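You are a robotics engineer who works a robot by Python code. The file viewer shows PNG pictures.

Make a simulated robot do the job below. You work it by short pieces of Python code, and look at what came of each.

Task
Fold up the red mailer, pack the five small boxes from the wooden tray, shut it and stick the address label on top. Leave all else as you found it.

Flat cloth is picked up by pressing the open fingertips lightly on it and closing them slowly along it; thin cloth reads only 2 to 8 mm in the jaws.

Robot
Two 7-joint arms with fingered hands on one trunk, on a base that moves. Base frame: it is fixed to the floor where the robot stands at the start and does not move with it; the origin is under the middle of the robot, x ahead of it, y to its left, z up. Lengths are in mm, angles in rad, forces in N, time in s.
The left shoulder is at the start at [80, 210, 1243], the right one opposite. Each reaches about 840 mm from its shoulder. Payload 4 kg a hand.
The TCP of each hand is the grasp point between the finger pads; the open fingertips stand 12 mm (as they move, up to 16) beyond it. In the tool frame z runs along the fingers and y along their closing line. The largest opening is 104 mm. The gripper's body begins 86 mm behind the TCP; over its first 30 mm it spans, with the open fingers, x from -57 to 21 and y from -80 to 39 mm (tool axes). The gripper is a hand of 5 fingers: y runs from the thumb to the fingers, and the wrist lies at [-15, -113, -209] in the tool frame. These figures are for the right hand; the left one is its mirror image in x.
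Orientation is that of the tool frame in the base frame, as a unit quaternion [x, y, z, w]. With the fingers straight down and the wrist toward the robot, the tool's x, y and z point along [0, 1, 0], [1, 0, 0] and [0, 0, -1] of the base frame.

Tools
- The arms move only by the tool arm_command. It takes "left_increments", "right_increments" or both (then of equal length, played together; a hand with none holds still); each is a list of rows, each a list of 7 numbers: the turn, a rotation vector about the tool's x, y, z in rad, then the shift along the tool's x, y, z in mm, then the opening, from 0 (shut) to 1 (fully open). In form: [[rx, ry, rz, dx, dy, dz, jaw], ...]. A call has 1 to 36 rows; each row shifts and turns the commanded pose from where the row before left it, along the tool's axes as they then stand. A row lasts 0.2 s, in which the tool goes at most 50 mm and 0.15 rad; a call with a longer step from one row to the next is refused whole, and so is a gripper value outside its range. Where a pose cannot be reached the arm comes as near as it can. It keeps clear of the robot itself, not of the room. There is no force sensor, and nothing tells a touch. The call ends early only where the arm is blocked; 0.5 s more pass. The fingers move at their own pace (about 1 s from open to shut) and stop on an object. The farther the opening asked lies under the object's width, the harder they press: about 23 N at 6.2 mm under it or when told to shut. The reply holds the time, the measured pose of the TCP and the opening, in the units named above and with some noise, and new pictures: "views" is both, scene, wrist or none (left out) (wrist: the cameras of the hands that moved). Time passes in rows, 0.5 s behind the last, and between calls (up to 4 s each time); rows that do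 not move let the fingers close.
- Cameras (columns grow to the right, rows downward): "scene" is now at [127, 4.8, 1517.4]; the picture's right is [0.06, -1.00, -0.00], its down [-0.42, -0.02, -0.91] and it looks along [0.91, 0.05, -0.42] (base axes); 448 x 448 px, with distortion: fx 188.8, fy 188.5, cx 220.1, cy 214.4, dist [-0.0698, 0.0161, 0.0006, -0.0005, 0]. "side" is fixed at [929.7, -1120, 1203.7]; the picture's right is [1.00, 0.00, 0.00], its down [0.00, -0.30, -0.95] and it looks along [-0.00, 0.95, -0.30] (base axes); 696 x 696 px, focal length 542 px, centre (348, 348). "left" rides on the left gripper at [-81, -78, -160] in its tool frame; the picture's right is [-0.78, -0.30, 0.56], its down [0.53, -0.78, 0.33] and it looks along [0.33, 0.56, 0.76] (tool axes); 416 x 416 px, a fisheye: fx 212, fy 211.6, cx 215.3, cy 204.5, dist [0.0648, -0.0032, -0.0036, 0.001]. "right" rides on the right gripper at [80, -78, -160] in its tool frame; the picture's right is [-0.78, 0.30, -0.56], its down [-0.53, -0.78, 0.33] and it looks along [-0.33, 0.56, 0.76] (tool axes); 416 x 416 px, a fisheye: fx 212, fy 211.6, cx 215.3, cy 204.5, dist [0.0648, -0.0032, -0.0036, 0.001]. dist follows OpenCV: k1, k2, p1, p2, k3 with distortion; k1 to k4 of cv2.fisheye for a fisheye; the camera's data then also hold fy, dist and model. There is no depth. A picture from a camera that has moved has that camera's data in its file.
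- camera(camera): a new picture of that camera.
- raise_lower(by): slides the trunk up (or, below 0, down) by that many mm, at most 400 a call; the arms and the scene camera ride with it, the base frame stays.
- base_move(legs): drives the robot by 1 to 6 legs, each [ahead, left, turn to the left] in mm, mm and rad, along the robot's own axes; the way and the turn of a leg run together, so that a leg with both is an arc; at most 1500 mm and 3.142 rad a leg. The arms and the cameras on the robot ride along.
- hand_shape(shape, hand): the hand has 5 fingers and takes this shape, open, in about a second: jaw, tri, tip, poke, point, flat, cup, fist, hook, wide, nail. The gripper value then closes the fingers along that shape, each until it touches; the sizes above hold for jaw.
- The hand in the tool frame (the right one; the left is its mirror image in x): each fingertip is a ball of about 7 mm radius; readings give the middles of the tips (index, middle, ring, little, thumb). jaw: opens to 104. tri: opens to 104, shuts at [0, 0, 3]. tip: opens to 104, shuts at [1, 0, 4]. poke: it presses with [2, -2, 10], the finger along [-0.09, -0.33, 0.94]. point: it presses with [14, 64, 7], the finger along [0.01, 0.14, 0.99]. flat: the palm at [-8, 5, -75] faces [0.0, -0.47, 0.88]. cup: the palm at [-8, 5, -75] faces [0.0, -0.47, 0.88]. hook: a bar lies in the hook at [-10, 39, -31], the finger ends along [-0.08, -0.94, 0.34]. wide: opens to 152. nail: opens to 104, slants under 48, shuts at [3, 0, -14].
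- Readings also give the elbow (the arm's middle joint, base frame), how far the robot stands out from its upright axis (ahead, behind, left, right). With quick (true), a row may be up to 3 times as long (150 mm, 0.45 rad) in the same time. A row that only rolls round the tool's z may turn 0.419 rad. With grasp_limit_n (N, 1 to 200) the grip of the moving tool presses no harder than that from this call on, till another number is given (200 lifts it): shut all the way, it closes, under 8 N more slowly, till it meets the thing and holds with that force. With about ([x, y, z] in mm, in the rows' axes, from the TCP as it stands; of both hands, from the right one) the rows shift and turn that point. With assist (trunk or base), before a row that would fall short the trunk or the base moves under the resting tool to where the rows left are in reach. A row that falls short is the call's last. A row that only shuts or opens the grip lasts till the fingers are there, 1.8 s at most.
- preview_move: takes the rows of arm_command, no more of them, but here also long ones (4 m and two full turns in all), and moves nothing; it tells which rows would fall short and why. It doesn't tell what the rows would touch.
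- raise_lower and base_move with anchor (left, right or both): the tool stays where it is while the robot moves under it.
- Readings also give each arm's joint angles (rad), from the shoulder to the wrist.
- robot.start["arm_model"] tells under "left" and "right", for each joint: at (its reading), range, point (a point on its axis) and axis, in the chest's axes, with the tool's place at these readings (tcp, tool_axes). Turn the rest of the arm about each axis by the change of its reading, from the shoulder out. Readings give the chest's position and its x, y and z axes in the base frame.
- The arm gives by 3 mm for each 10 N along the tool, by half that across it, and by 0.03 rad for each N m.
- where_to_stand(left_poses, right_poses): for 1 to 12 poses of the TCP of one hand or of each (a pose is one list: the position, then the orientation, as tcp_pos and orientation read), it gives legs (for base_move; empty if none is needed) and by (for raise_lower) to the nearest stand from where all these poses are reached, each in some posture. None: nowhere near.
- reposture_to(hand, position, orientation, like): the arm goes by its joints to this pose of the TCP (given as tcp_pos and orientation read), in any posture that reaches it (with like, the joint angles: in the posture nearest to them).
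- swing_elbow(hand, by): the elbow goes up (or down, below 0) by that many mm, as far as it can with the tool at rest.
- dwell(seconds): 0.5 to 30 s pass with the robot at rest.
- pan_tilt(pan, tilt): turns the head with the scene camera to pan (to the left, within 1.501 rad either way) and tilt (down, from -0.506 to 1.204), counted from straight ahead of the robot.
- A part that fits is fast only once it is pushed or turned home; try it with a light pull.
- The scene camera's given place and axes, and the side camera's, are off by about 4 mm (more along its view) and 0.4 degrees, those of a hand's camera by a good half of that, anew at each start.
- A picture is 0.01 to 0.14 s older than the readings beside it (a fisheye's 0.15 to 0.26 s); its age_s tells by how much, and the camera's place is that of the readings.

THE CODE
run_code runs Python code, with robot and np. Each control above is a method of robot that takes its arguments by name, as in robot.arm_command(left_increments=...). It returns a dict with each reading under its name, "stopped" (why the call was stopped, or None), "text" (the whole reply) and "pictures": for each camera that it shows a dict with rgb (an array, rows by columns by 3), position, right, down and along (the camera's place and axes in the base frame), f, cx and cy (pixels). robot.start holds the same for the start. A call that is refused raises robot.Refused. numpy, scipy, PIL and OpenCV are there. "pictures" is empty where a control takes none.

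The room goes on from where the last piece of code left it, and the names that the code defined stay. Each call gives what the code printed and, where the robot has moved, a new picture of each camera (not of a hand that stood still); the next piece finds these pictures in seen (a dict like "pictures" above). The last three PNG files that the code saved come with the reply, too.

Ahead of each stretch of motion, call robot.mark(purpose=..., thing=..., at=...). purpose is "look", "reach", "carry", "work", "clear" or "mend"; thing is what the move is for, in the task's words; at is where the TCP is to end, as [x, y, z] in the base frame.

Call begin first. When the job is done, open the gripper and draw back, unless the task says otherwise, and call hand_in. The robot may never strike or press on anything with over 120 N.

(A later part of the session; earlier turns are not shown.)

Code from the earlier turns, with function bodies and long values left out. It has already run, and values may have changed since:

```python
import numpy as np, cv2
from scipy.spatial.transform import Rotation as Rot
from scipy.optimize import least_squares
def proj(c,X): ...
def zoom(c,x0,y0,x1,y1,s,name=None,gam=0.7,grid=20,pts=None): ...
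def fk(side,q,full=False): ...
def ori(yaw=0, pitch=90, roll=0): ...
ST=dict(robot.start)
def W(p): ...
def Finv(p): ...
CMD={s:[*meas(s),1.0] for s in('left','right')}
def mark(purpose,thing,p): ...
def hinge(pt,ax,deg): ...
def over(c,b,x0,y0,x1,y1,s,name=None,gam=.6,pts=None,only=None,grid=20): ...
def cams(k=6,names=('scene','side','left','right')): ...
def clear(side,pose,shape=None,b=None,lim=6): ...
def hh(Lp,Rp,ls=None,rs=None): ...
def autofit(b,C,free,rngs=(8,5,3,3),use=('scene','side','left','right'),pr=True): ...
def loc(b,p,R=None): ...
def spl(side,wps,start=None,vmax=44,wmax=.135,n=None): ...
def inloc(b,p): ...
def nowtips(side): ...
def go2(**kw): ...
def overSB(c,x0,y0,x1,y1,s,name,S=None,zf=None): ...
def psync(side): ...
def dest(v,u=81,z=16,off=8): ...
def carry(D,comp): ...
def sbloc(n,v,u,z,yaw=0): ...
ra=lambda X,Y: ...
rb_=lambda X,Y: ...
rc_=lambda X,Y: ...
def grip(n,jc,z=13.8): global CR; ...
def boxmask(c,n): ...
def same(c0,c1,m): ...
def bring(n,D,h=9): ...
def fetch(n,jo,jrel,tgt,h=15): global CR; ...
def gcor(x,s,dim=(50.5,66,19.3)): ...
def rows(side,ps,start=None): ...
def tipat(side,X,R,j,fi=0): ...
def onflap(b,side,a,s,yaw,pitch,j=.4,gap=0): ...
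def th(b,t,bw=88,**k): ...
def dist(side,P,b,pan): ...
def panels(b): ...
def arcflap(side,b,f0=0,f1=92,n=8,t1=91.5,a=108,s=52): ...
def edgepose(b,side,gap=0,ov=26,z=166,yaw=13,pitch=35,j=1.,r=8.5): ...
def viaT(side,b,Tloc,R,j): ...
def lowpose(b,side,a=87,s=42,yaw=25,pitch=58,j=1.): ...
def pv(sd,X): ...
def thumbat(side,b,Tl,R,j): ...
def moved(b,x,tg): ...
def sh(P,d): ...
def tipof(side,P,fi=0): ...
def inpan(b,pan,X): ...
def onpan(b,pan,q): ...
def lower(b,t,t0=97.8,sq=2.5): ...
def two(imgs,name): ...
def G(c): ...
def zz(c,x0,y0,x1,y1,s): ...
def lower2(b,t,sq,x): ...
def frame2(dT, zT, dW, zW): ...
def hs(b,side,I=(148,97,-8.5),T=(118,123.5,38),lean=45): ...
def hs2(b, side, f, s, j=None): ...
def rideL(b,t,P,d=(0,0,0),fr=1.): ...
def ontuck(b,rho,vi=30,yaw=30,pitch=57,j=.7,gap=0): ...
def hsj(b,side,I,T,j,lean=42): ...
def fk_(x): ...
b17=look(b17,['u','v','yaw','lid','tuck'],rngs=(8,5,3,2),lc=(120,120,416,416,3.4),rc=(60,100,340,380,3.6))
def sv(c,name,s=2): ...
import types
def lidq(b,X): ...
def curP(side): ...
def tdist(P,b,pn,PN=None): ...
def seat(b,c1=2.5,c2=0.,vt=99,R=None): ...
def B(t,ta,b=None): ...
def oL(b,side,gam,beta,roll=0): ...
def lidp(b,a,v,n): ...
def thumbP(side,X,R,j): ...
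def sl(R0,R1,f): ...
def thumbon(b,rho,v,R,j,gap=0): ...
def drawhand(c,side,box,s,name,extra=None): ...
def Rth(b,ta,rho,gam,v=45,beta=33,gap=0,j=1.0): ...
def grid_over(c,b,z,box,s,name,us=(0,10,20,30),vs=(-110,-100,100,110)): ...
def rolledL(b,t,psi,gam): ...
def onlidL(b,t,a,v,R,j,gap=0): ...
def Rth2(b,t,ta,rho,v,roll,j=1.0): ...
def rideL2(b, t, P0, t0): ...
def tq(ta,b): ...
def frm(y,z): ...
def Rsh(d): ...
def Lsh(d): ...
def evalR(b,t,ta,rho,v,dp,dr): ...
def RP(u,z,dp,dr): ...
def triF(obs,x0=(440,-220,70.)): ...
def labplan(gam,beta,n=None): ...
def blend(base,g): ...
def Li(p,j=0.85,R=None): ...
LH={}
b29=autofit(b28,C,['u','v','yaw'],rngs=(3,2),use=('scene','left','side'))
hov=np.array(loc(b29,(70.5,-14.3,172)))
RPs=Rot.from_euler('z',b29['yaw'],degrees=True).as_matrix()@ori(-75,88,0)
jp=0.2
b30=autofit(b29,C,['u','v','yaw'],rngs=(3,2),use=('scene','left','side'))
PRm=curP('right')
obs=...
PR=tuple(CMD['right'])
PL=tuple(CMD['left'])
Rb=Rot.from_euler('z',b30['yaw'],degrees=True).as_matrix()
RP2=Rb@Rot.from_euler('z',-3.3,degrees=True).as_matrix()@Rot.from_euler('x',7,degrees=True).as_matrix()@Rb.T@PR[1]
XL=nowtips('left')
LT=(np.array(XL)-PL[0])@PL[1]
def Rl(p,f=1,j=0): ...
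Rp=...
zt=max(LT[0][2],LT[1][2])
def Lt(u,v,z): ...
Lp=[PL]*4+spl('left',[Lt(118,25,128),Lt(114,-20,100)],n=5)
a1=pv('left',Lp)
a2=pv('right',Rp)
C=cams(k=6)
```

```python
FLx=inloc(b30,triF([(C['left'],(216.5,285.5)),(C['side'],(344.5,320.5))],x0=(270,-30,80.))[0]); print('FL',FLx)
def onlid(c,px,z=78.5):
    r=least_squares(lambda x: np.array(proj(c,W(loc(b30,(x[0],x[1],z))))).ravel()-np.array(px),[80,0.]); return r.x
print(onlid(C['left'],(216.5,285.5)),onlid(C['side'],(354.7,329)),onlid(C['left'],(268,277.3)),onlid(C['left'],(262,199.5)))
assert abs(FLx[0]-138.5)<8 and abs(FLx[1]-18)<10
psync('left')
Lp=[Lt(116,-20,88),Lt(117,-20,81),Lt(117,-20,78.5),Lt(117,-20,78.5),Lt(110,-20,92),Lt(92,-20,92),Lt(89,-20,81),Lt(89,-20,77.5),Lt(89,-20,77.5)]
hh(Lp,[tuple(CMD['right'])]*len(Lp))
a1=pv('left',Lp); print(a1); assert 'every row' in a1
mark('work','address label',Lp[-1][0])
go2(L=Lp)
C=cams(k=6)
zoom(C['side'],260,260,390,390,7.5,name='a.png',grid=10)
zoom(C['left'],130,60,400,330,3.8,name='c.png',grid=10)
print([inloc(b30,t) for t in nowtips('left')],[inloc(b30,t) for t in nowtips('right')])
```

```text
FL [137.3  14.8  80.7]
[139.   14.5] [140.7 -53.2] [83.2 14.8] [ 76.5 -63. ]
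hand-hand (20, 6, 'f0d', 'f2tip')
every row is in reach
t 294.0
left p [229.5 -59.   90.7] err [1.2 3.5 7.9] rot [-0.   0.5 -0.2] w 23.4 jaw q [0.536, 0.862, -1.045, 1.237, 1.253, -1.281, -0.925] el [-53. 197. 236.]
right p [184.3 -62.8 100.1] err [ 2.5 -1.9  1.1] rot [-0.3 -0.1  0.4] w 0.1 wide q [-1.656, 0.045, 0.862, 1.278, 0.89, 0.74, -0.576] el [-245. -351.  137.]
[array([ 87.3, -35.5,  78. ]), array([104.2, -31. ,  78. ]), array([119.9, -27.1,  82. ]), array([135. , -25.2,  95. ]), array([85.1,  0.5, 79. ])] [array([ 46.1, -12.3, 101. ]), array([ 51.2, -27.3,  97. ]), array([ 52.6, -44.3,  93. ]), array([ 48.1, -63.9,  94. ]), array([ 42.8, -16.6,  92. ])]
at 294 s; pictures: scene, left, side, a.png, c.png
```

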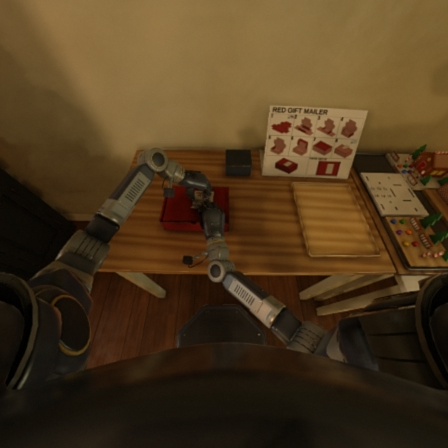

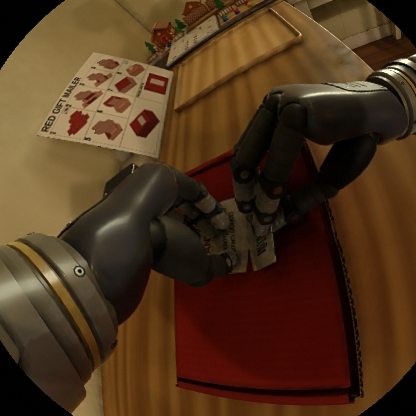

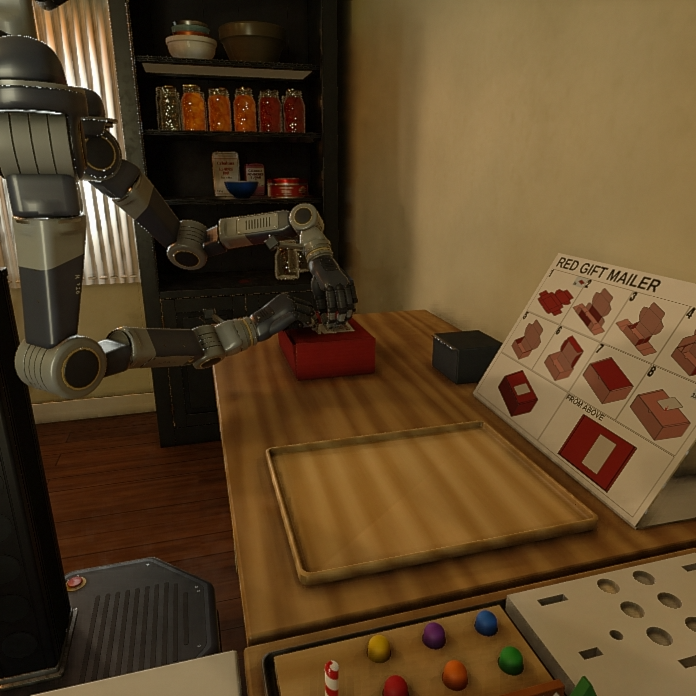

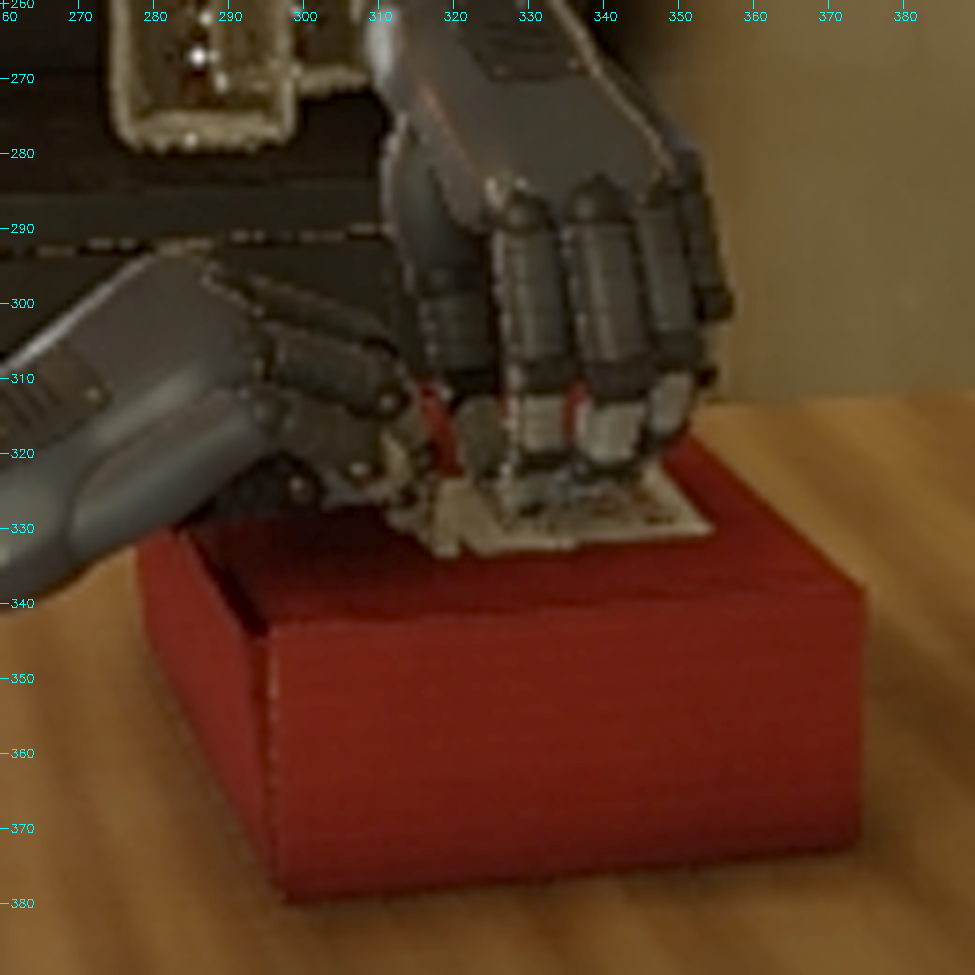

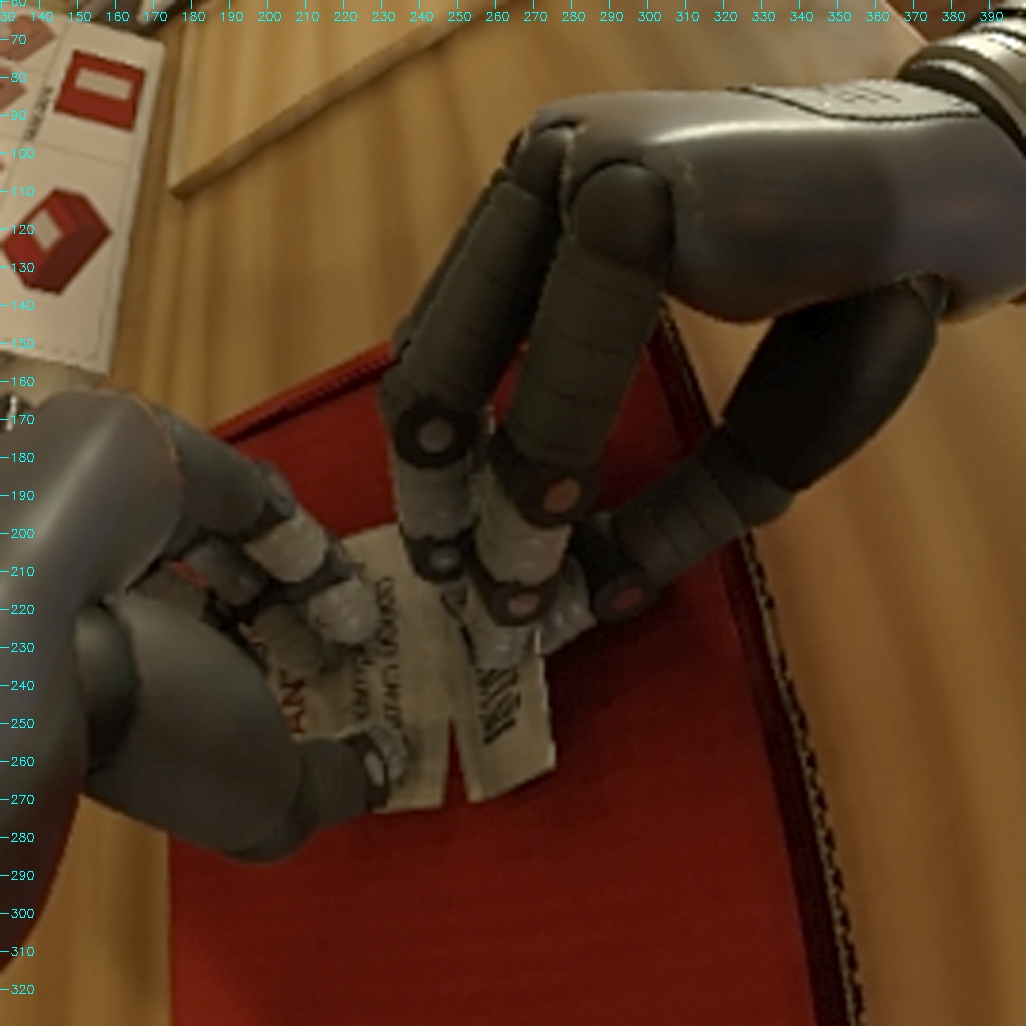

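```python
psync('right'); PR=tuple(CMD['right'])
def Rs(d,j,R=None): return (PR[0]+Rb@np.array(d,float),PR[1] if R is None else R,j)
Rp=[Rs((-1,0,4),0.12),Rs((-7,0,10),0.2),Rs((-26,-3,14),0.24)]
rest=(np.array([120,-215,190.]),ori(22,42),0.7)
Rp+=spl('right',[Rs((-55,-25,35),0.3),rest],start=Rp[-1])
Lp=[Lt(89,-20,80),Lt(89,-20,82)]; Lp+=[Lp[-1]]*(len(Rp)-2)
for P in Rp: print(inloc(b30,tipof('right',P,4)),clear('right',P,'jaw',b30,lim=8))
hh(Lp,Rp)
a2=pv('right',Rp); print(len(Rp),a2); assert 'every row' in a2
mark('clear','address label',rest[0])
go2(L=Lp,R=Rp)
C=cams(k=6)
zoom(C['side'],260,260,390,390,7.5,name='a.png',grid=10)
zoom(C['left'],130,100,400,370,3.8,name='c.png',grid=10)
```

```text
[ 39.4 -17.7  90.7] {'fw': ('thd', 5), 'lid': ('thd', 5), 'tuck': ('thd', 6)}
[ 31.2 -17.2  93.2] {}
[ 11.2 -19.9  95.4] {}
[-18.1 -38.5 111.8] {}
[-26.6 -67.3 124.7] {}
[ -33.4 -102.   136.3] {}
[ -38.8 -142.5  146.9] {}
[ -42.7 -184.9  155.5] {}
hand-hand (17, 0, 'f0d', 'f2tip')
8 every row is in reach
t 296.2
left p [227.7 -63.1  90.6] err [-0.6 -0.6  3.3] rot [ 0.   0.2 -0.2] w 19.0 jaw q [0.534, 0.859, -1.044, 1.239, 1.255, -1.283, -0.922] el [-53. 196. 237.]
right p [ 116.2 -216.8  191.9] err [-3.8 -1.8  1.9] rot [-0.7  0.1  0.2] w 92.5 wide q [-1.435, -0.721, 0.661, 2.18, 2.145, 0.527, -1.703] el [-273. -556.  228.]
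at 297 s; pictures: scene, right, left, side, a.png, c.png
```

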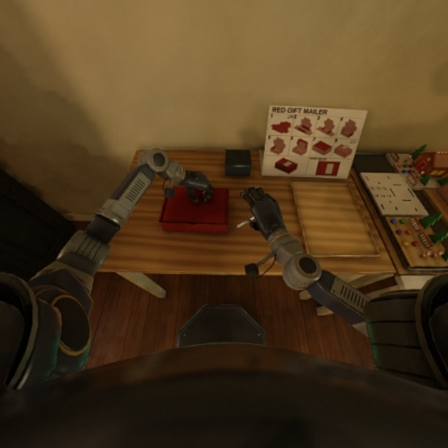

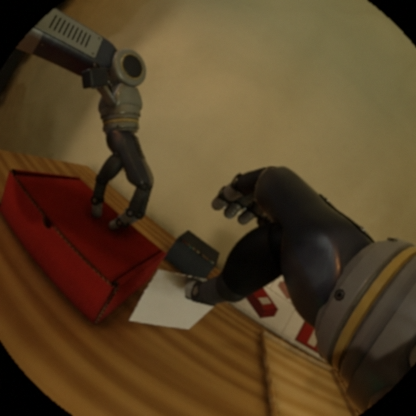

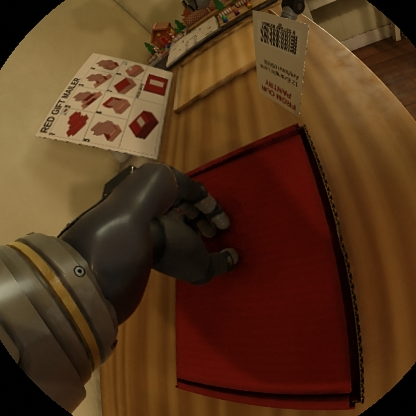

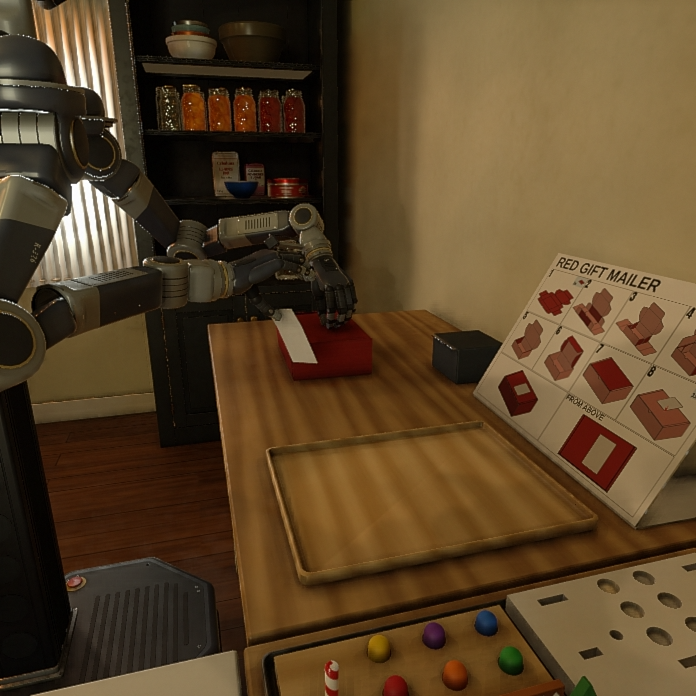

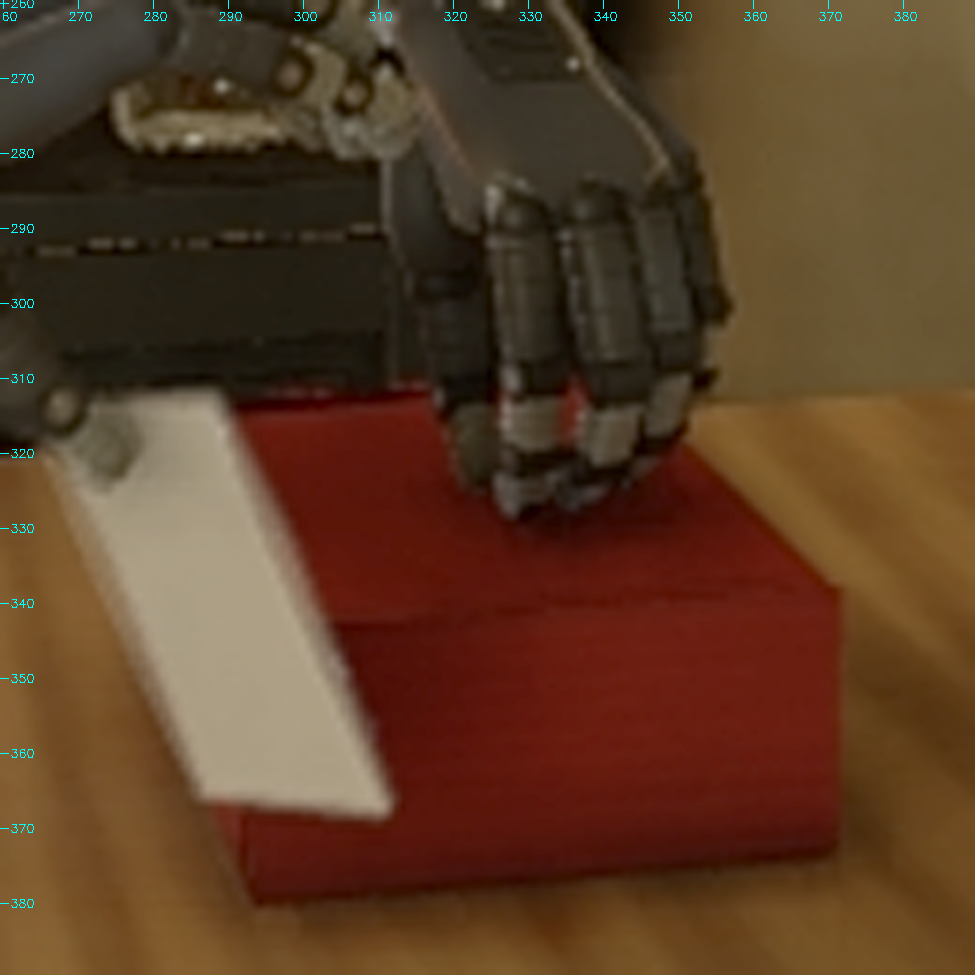

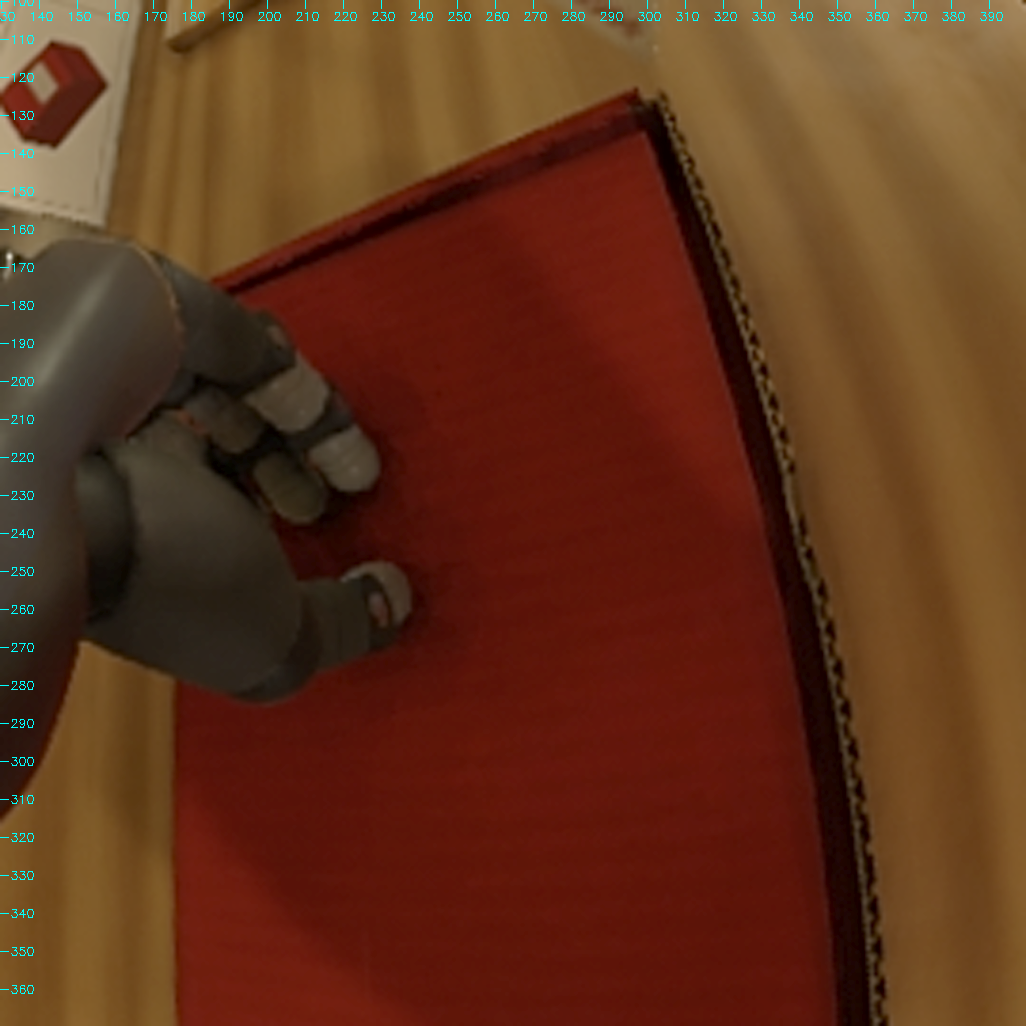

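```python
C=cams(k=12)
zoom(C['right'],115,250,255,345,8,name='a.png',grid=10)
zoom(C['left'],235,0,335,125,8,name='b.png',grid=10)
zoom(C['side'],240,285,325,375,11,name='c.png',grid=10)
XR=nowtips('right'); PRm=curP('right'); print(XR,(np.array(XR)-PRm[0])@PRm[1]); print(CMD['right'][2],ST['right_width'])
print(ST['text'][:1500])
```

```text
[[ 145.7 -196.9  217. ]
 [ 152.4 -212.5  217. ]
 [ 157.3 -227.5  220. ]
 [ 153.1 -245.1  230. ]
 [  91.4 -224.4  151. ]] [[  7.6  41.8   9.5]
 [ -9.4  42.1   9.8]
 [-25.2  43.7   7. ]
 [-39.8  44.3  -7.5]
 [  2.1 -47.8   7.6]]
0.7 92.5
clock: 296.2
left_tcp_pos: [881.9, 32.8, 890.6]
left_orientation: [0.963, 0.269, 0.006, 0.016]
left_width: 19.0
left_shape: jaw
left_fingertips: [[-6.4, 17.4, 3.4], [11.1, 17.7, 3.4], [27.2, 17.9, 0.5], [41.8, 20.1, -12.6], [0.0, -16.9, 3.4]]
left_joint angles: [0.534, 0.859, -1.044, 1.239, 1.255, -1.283, -0.922]
left_elbow: [538.6, 199.6, 1036.7]
right_tcp_pos: [819.6, -146.6, 991.9]
right_orientation: [0.395, 0.821, 0.372, 0.177]
right_width: 92.5
right_shape: wide
right_fingertips: [[6.0, 43.2, 3.5], [-11.5, 42.7, 4.3], [-27.2, 43.6, 0.7], [-42.0, 43.9, -13.7], [0.9, -59.7, 1.0]]
right_joint angles: [-1.435, -0.721, 0.661, 2.18, 2.145, 0.527, -1.703]
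right_elbow: [545.4, -584.1, 1028.2]
left joints allow a turn about the tool's z of: [1.571, -2.618]
right joints allow a turn about the tool's z of: [5.585, -0.698]
trunk travel left (down, up): [-615.0, 225.0]
robot x, y, heading: [386.2, -197.6, 0.299]
stands out: [605.0, 270.0, 412.0, 489.0]
chest position: [389.9, -198.2, 1240.6]
chest axes: [[0.9574, 0.2889, -0.001], [-0.2889, 0.9574, 0.0003], [0.0011, 0.0, 1.0]]
head pan, tilt: [-0.002, 1.0]
at 299 s; pictures: scene, side, a.png, b.png, c.png
```

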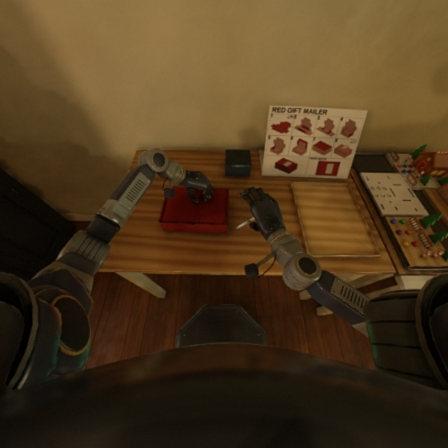

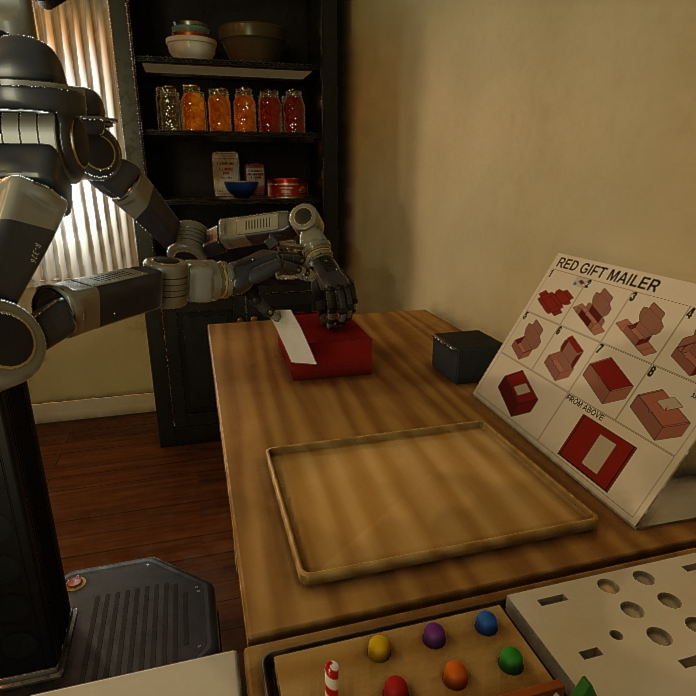

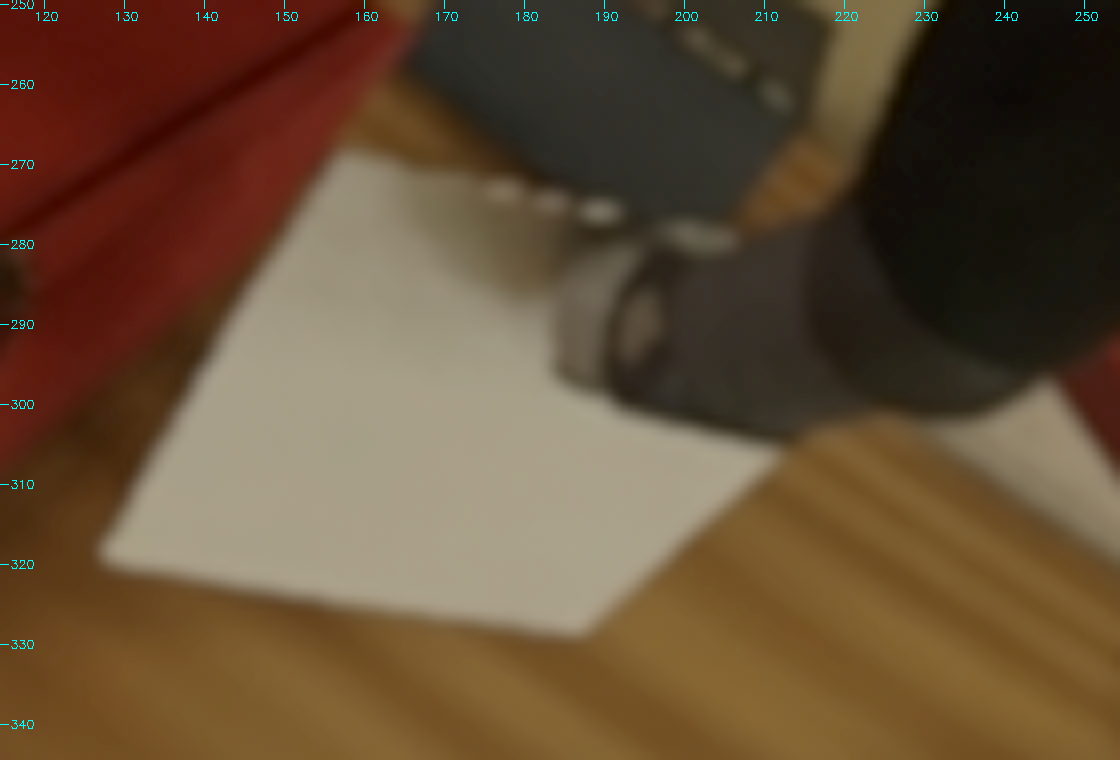

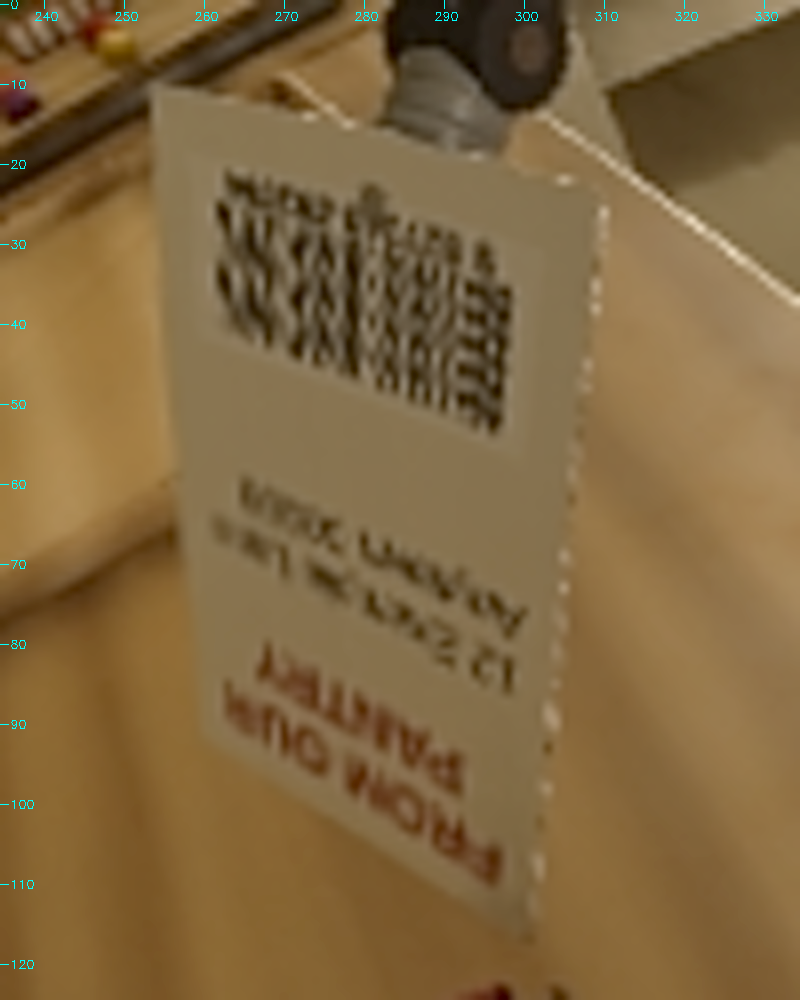

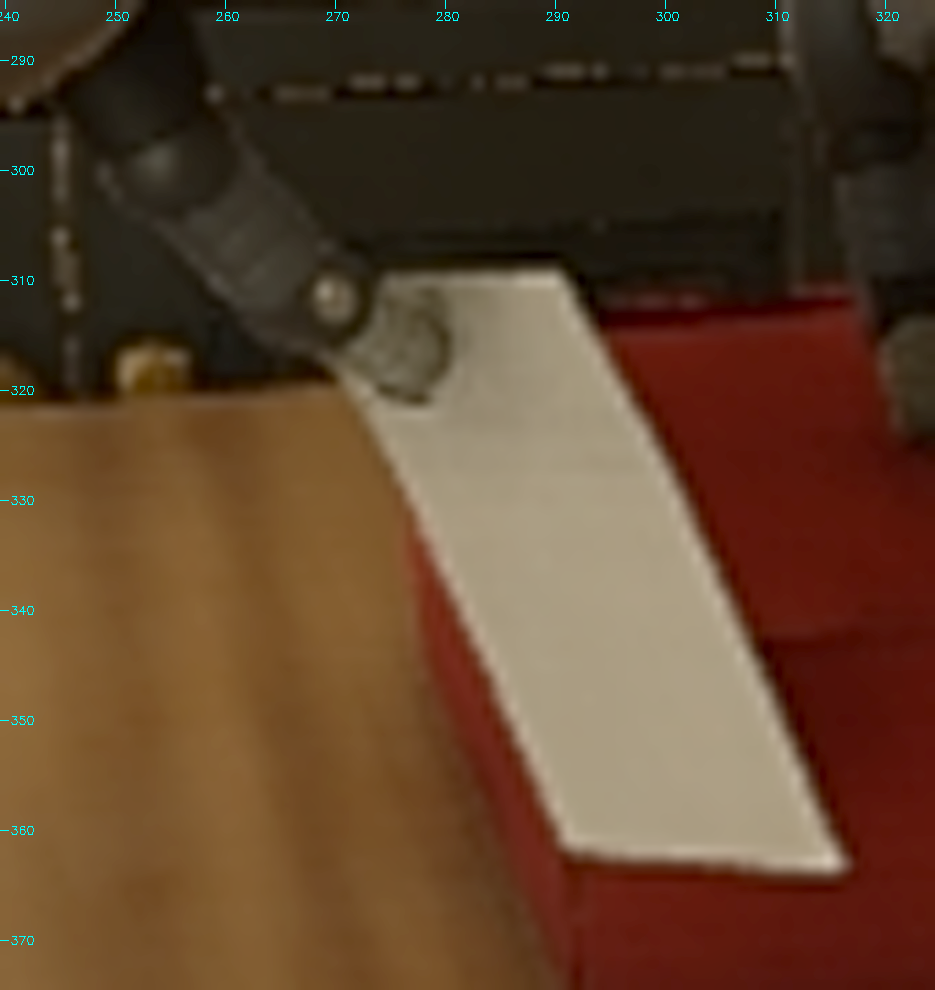

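```python
r_=robot.preview_move(right_increments=[[0,0,0,0,0,0,0.5]])
print([k for k in r_.keys()]); print(r_['text'][:900])
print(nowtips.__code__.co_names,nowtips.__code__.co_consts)
C=cams(k=8)
print(Finv(np.array(C['right']['position'])), PRm[0]+PRm[1]@np.array([80,-78,-160]))
obs={'NL':[('right',(157,268)),('left',(310.3,23.3))],'NR':[('left',(253.3,10)),('side',(290.5,309))],'FL':[('right',(126.3,319.7)),('side',(290.7,362)),('left',(301,117))],'FR':[('right',(187.7,329.5)),('side',(317,364)),('left',(259.7,91.5))]}
for k,o_ in obs.items():
    X,f=triF([(C[c],p) for c,p in o_],x0=(100,-220,120.)); LH[k]=X; print(k,X,f)
ex=(LH['FL']-LH['FR']); ex/=np.linalg.norm(ex); el=(LH['FL']+LH['FR']-LH['NL']-LH['NR'])/2; print(np.linalg.norm(el)); el/=np.linalg.norm(el)
np.set_printoptions(precision=2); print('lateral',ex,'long',el,'normal',np.cross(el,ex))
T_=nowtips('right')[4]; c0=(LH['NL']+LH['NR'])/2; print('thumb in label',(T_-c0)@ex,(T_-c0)@el,(T_-c0)@np.cross(el,ex))
b31=autofit(b30,C,['u','v','yaw'],rngs=(8,5,3,2),use=('scene','left','side','right'))
np.set_printoptions(precision=1)
```

```text
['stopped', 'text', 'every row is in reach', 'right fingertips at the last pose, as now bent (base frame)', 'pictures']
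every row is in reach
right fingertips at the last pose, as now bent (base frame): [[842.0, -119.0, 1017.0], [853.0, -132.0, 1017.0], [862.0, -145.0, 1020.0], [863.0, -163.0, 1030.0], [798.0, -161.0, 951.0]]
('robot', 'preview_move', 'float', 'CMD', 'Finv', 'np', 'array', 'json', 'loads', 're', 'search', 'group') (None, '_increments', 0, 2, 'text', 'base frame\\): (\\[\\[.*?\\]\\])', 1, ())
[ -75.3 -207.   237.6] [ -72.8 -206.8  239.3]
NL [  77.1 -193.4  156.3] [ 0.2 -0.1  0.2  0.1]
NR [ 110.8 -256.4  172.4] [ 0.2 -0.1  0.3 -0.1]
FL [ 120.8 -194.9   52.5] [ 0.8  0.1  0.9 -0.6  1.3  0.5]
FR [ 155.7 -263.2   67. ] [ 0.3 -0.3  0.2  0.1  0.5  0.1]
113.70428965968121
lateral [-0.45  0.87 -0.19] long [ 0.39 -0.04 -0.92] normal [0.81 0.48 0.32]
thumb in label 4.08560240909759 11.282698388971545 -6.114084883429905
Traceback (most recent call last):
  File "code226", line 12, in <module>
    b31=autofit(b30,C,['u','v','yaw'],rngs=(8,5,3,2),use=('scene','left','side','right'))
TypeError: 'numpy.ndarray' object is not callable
at 299 s; pictures: scene, side
```

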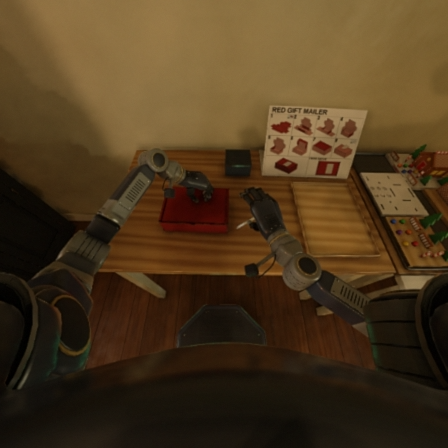

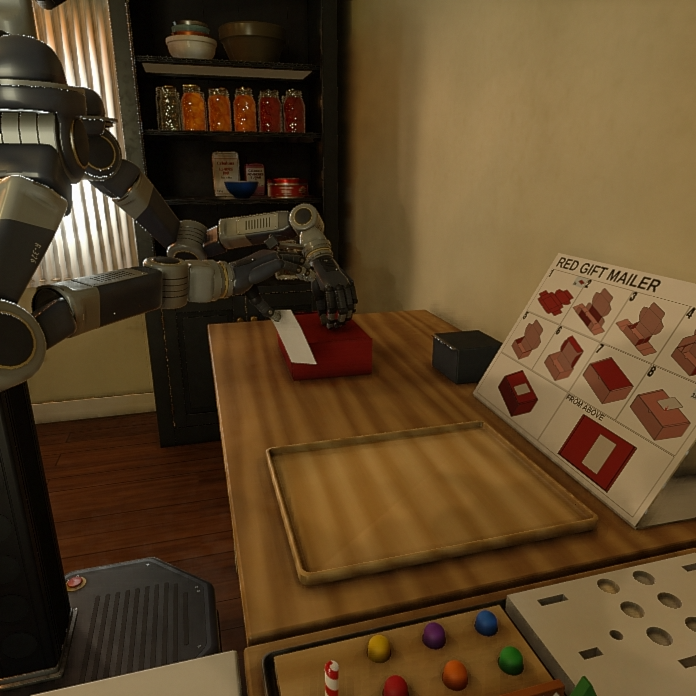

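```python
import dis,io
for fn in (hinge,panels):
    ins=list(dis.get_instructions(fn))
    for i,x in enumerate(ins):
        if x.argval=='T_':
            print(fn.__name__,[ (y.opname[:9],y.argval) for y in ins[i:i+22] if y.opname not in('PUSH_NULL','CACHE','RESUME')]); print()
users=[k for k,v in globals().items() if isinstance(v,types.FunctionType) and 'T_' in v.__code__.co_names]; print(users)
```

```text
hinge [('LOAD_GLOB', 'T_'), ('LOAD_FAST', ('R', 'p')), ('LOAD_FAST', ('R', 'p')), ('BINARY_OP', 4), ('BINARY_OP', 10), ('CALL', 2), ('RETURN_VA', None)]

panels [('LOAD_GLOB', 'T_'), ('LOAD_GLOB', 'Rz'), ('LOAD_FAST', 'b'), ('LOAD_CONS', 'yaw'), ('BINARY_SU', None), ('CALL', 1), ('LOAD_GLOB', 'Ry'), ('LOAD_FAST', 'b'), ('LOAD_CONS', 'pit'), ('BINARY_SU', None), ('CALL', 1), ('BINARY_OP', 4), ('LOAD_GLOB', 'Rx'), ('LOAD_FAST', 'b'), ('LOAD_CONS', 'rol'), ('BINARY_SU', None), ('CALL', 1), ('BINARY_OP', 4), ('LOAD_FAST', 'b'), ('LOAD_CONS', 'u'), ('BINARY_SU', None), ('LOAD_FAST', 'b')]

['hinge', 'panels', 'fn']
at 299 s; pictures: none, as the robot has not moved
```

```python
def T_(R,p):
    M=np.eye(4); M[:3,:3]=R; M[:3,3]=p; return M
print(lidp(b17,160,114.5,0),inloc(b17,lidp(b17,160,114.5,0)))
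b31=autofit(b30,C,['u','v','yaw'],rngs=(8,5,3,2),use=('scene','left','side','right'))
over(C['left'],b31,150,100,416,416,3.3,name='a.png',only=['lid','fw','oL','oR','sL','sR'])
over(C['right'],b31,0,150,200,340,5,name='b.png',only=['lid','fw','oL','oR','sL','sR'])
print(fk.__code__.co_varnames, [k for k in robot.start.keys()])
```

```text
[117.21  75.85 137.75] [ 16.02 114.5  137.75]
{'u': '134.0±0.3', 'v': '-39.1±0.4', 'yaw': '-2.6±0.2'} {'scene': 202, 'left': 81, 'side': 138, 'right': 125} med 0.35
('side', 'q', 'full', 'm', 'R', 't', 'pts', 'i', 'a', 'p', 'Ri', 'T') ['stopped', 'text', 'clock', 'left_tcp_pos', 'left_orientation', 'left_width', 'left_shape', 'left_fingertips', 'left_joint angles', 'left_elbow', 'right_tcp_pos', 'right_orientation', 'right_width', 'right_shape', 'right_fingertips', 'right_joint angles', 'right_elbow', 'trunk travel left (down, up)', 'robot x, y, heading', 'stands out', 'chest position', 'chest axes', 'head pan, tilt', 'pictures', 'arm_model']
at 299 s; pictures: a.png, b.png
```

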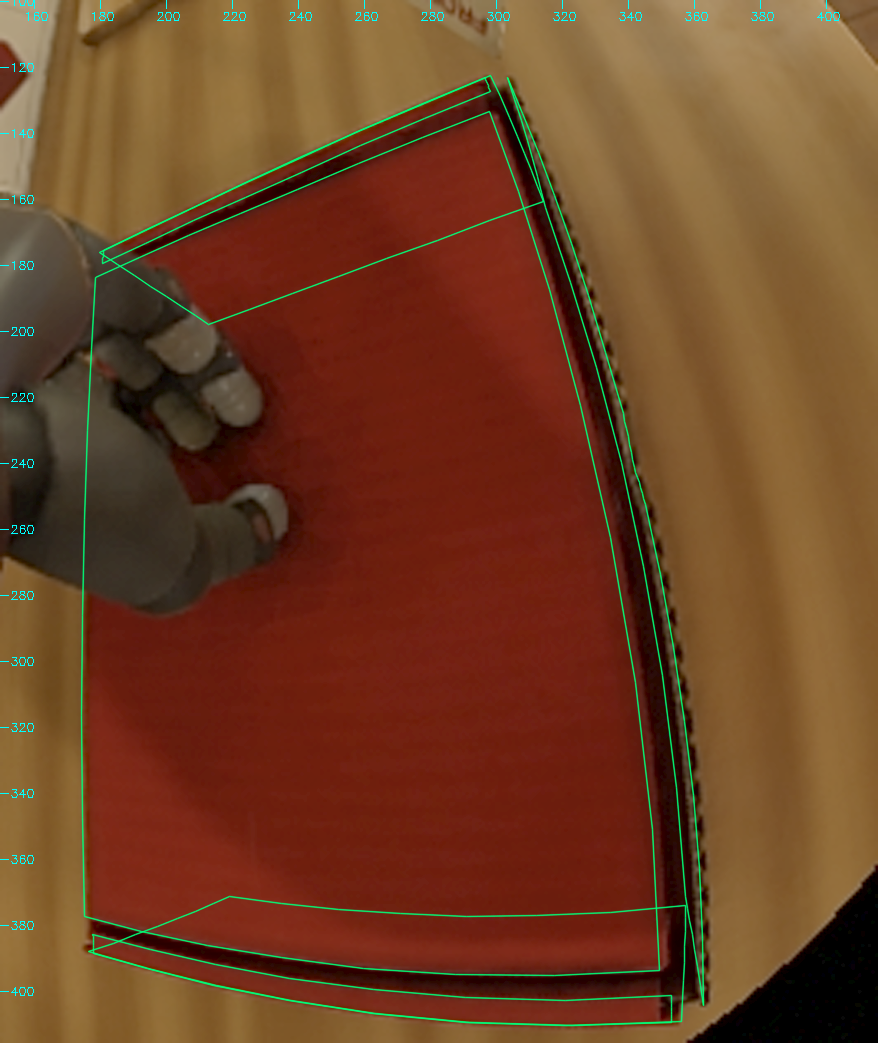

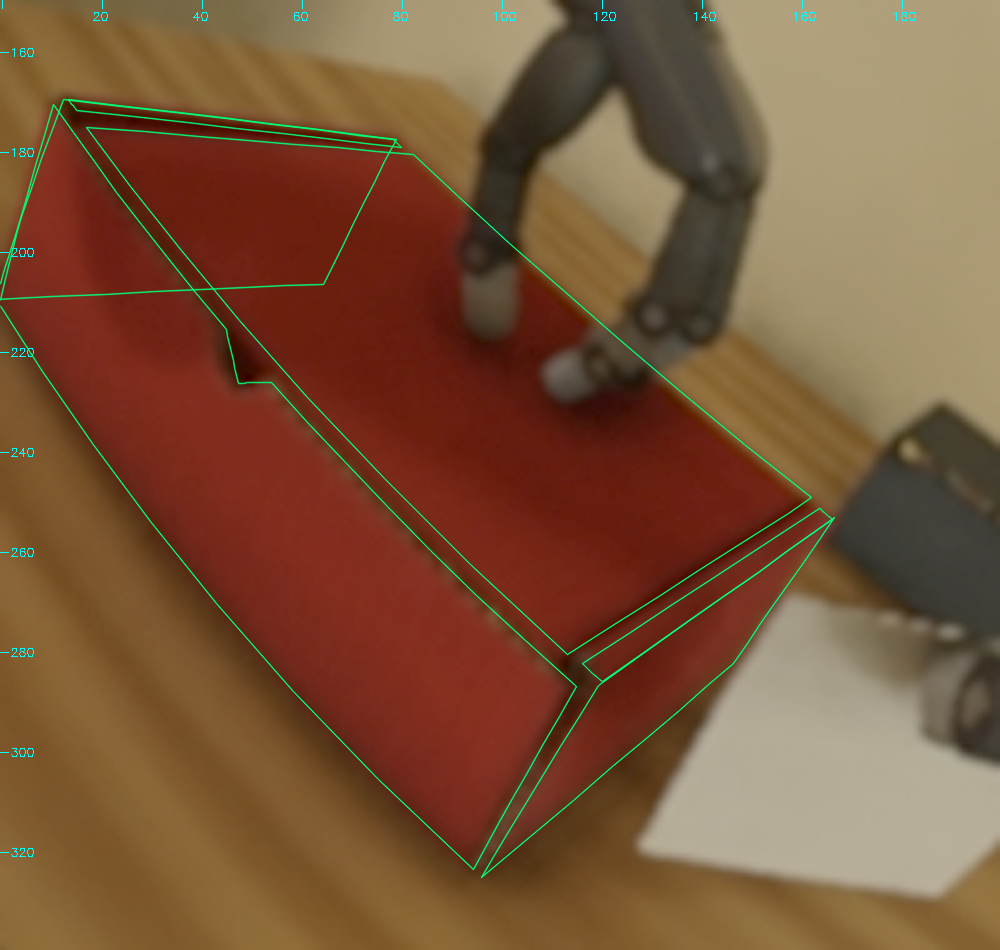

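```python
np.set_printoptions(precision=2)
c=C['right']; print([k for k in robot.camera(camera='right').keys()])
def orth(M): U,_,Vt=np.linalg.svd(M); return U@Vt
Mt=orth(np.array([[-0.78,0.30,-0.56],[-0.53,-0.78,0.33],[-0.33,0.56,0.76]]).T)
RF=Rot.from_euler('z',-0.293).as_matrix()
Rcam=RF@np.c_[c['right'],c['down'],c['along']]
Rt=Rcam@Mt.T; pt=Finv(np.array(c['position']))-Rt@np.array([80,-78,-160])
print(pt,PRm[0],CMD['right'][0],np.degrees(Rot.from_matrix(Rt.T@PRm[1]).as_rotvec()),np.degrees(Rot.from_matrix(Rt.T@CMD['right'][1]).as_rotvec()))
P_now=(PRm[0].copy(),PRm[1].copy(),0.7)
ex=(LH['FL']-LH['FR']+LH['NL']-LH['NR']); el=(LH['FL']+LH['FR']-LH['NL']-LH['NR']); el/=np.linalg.norm(el); ex-=el*(ex@el); ex/=np.linalg.norm(ex)
RL_=np.c_[el,ex,np.cross(el,ex)]; ctr=sum(LH[k] for k in ('NL','NR','FL','FR'))/4
hingeF=ctr-el*28.3
RLt=P_now[1].T@RL_; Ht=P_now[1].T@(hingeF-P_now[0]); print(RLt,Ht)
Rb=Rot.from_euler('z',b31['yaw'],degrees=True).as_matrix()
def Rlab(H,alpha,roll=0):
    Rl_=Rb@Rot.from_euler('x',roll,degrees=True).as_matrix()@Rot.from_euler('y',alpha,degrees=True).as_matrix()
    R=Rl_@RLt.T; return (np.array(loc(b31,H))-R@Ht,R,0.7)
for al in (45,55,65):
    P=Rlab((54,-20,77.5),al); print(al,'y',P[1][:,1],'z',P[1][:,2],'wrist',P[0]+P[1]@np.array([-15,-113,-209]),[inloc(b31,tipof('right',P,i)).round(0) for i in (0,2,4)],clear('right',P,'jaw',b31,lim=10))
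    for yw,pt_ in [(-75,88),(-80,70),(-85,58)]:
        R=Rb@ori(yw,pt_,0); Lq=tipat('left',np.array(loc(b31,(68,2,84))),R,0.1,4); print('    ',yw,pt_,end=' '); hh([Lq],[P])
```

```text
['stopped', 'text', 'taken', 'pictures']
[ 113.57 -217.75  189.68] [ 116.24 -216.82  191.9 ] [ 120. -215.  190.] [ 0.01 -0.03 -0.51] [ 0.67 -0.09 -0.71]
[[-0.18  0.97  0.16]
 [-0.46 -0.23  0.86]
 [ 0.87  0.08  0.49]] [ -4.47 -49.51  25.19]
45 y [ 0.27 -0.24  0.93] z [ 0.96  0.04 -0.27] wrist [-55.76 -65.53  78.78] [array([ 59., -33., 173.]), array([ 57., -66., 166.]), array([ 33., -19.,  90.])] {'lid': ('thtip', 5)}
     -75 88 hand-hand (-4, 0, 'palm', 'f0tip')
     -80 70 hand-hand (7, 0, 'f0p', 'f0tip')
     -85 58 hand-hand (17, 0, 'f0tip', 'thtip')
55 y [ 0.43 -0.25  0.87] z [ 0.9   0.04 -0.43] wrist [-51.86 -65.7  120.85] [array([ 75., -33., 170.]), array([ 72., -66., 164.]), array([ 36., -19.,  93.])] {'lid': ('thtip', 8)}
     -75 88 hand-hand (-7, 0, 'f0p', 'f0tip')
     -80 70 hand-hand (3, 0, 'f1p', 'f0tip')
     -85 58 hand-hand (9, 0, 'f1p', 'f0tip')
65 y [ 0.57 -0.25  0.78] z [ 0.81  0.05 -0.58] wrist [-40.72 -66.21 161.61] [array([ 91., -33., 165.]), array([ 87., -66., 160.]), array([ 39., -19.,  96.])] {}
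     -75 88 hand-hand (-13, 0, 'f1p', 'f0tip')
     -80 70 hand-hand (1, 0, 'f1p', 'f0tip')
     -85 58 hand-hand (8, 0, 'f1p', 'f0tip')
at 299 s; pictures: none, as the robot has not moved
```

```python
np.set_printoptions(precision=1)
PL=tuple(CMD['left'])
CMD['right'][0]=P_now[0].copy(); CMD['right'][1]=P_now[1].copy()
AL=48
hovR=Rlab((82,-20,162),AL)
w1=(P_now[0]+np.array([8,8,52]),sl(P_now[1],hovR[1],0.45),0.7)
Rp=spl('right',[w1,hovR],n=8)
def labcorn(P):
    H=P[0]+P[1]@Ht; A=P[1]@RLt; return [inloc(b31,H+A[:,0]*84.9+s*38*A[:,1]) for s in (1,-1)]
for P in Rp: print(labcorn(P))
RLn=Rb@ori(-86,62,0); jl=0.05
def Lth(u,v,z): return tipat('left',np.array(loc(b31,(u,v,z))),RLn,jl,4)
up=(PL[0]+np.array([0,3,16]),PL[1],0.2)
Lp=[up]+spl('left',[Lth(122,55,118)],start=up,n=5); Lp+=[Lp[-1]]*2
hh(Lp,Rp)
lay=[Rlab(h,AL) for h in [(82,-20,142),(66,-20,122),(57,-20,100),(54,-20,78)]]
print(pv('right',Rp+spl('right',lay,start=Rp[-1]))); print(pv('left',Lp+spl('left',[Lth(125,2,84),Lth(70,2,84)],start=Lp[-1])))
hh([Lth(70,2,84)],[lay[-1]]); print(clear('left',Lth(70,2,86),'jaw',b31,lim=10),[inloc(b31,tipof('left',Lth(70,2,86),i)) for i in range(5)])
```

```text
[array([   4.6, -149.7,   79.5]), array([  35.6, -217.4,   94.9])]
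[array([  17. , -140.8,  101.5]), array([  42.2, -211.2,  114.9])]
[array([  31.3, -130.6,  110.9]), array([  50.5, -203.3,  121.7])]
[array([  54.2, -104.3,  113.7]), array([  67.6, -178.7,  121.7])]
[array([ 77.5, -72.4, 113.6]), array([  86.5, -147.6,  119.2])]
[array([ 98.9, -41.5, 110.8]), array([ 104.4, -117.2,  114.4])]
[array([119.2, -11.4, 105.9]), array([121.8, -87.3, 107.7])]
[array([138.8,  18. ,  98.9]), array([138.8, -58. ,  98.9])]
hand-hand (61, 7, 'f0d', 'thtip')
every row is in reach
every row is in reach
hand-hand (17, 0, 'f0tip', 'thtip')
{'lid': ('thtip', 1)} [array([ 65.3, -16.7,  94.6]), array([ 82.3, -15.5,  94.6]), array([ 98.2, -13.4,  98.6]), array([112.9,  -8.3, 110. ]), array([70.,  2., 86.])]
at 299 s; pictures: scene, side
```

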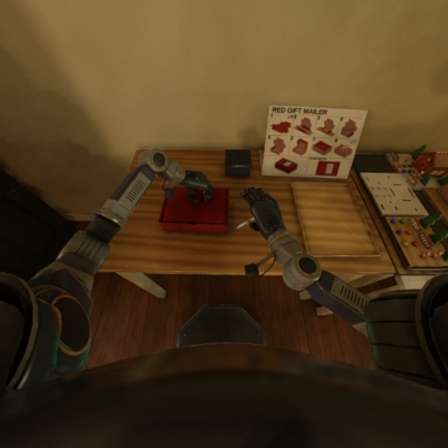

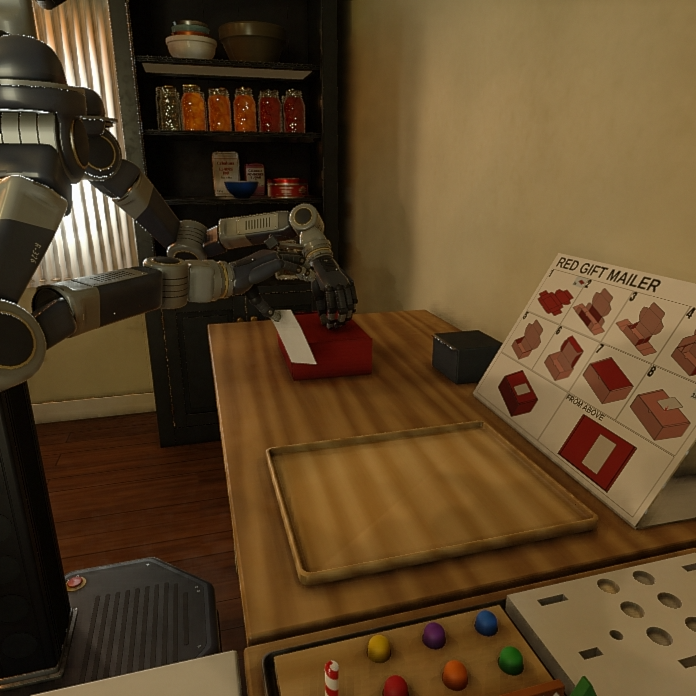

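```python
mark('mend','address label',hovR[0])
go2(L=Lp,R=Rp)
C=cams(k=4); C=cams(k=8)
zoom(C['side'],250,240,390,380,7,name='a.png',grid=10)
zoom(C['right'],90,180,300,390,4.8,name='b.png',grid=10)
zoom(C['left'],150,40,400,290,4,name='c.png',grid=10)
print(ST['right_fingertips'],ST['left_fingertips'])
```

```text
t 301.6
left p [259.3   4.9 124.2] err [ 0.7  2.5 -1.4] rot [-0.3  0.3  0.1] w 5.2 jaw q [0.529, 0.958, -0.784, 0.717, 1.754, -1.566, -1.634] el [-33. 202. 256.]
right p [209.5 -68.4 210.8] err [ 2.3  3.1 -5.7] rot [ 0.4 -0.3  0. ] w 77.8 wide q [-1.365, 0.278, 0.538, 1.347, 1.084, 0.99, -1.133] el [-226. -284.  147.]
[[6.0, 43.2, 3.5], [-11.5, 42.7, 4.3], [-26.9, 43.7, 0.2], [-43.4, 44.7, -12.7], [0.6, -47.7, 2.7]] [[-5.8, 10.3, 3.7], [10.9, 9.8, 4.0], [26.9, 11.2, -0.5], [41.9, 13.9, -10.7], [0.3, -9.8, 3.3]]
at 302 s; pictures: scene, right, left, side, a.png, b.png, c.png
```

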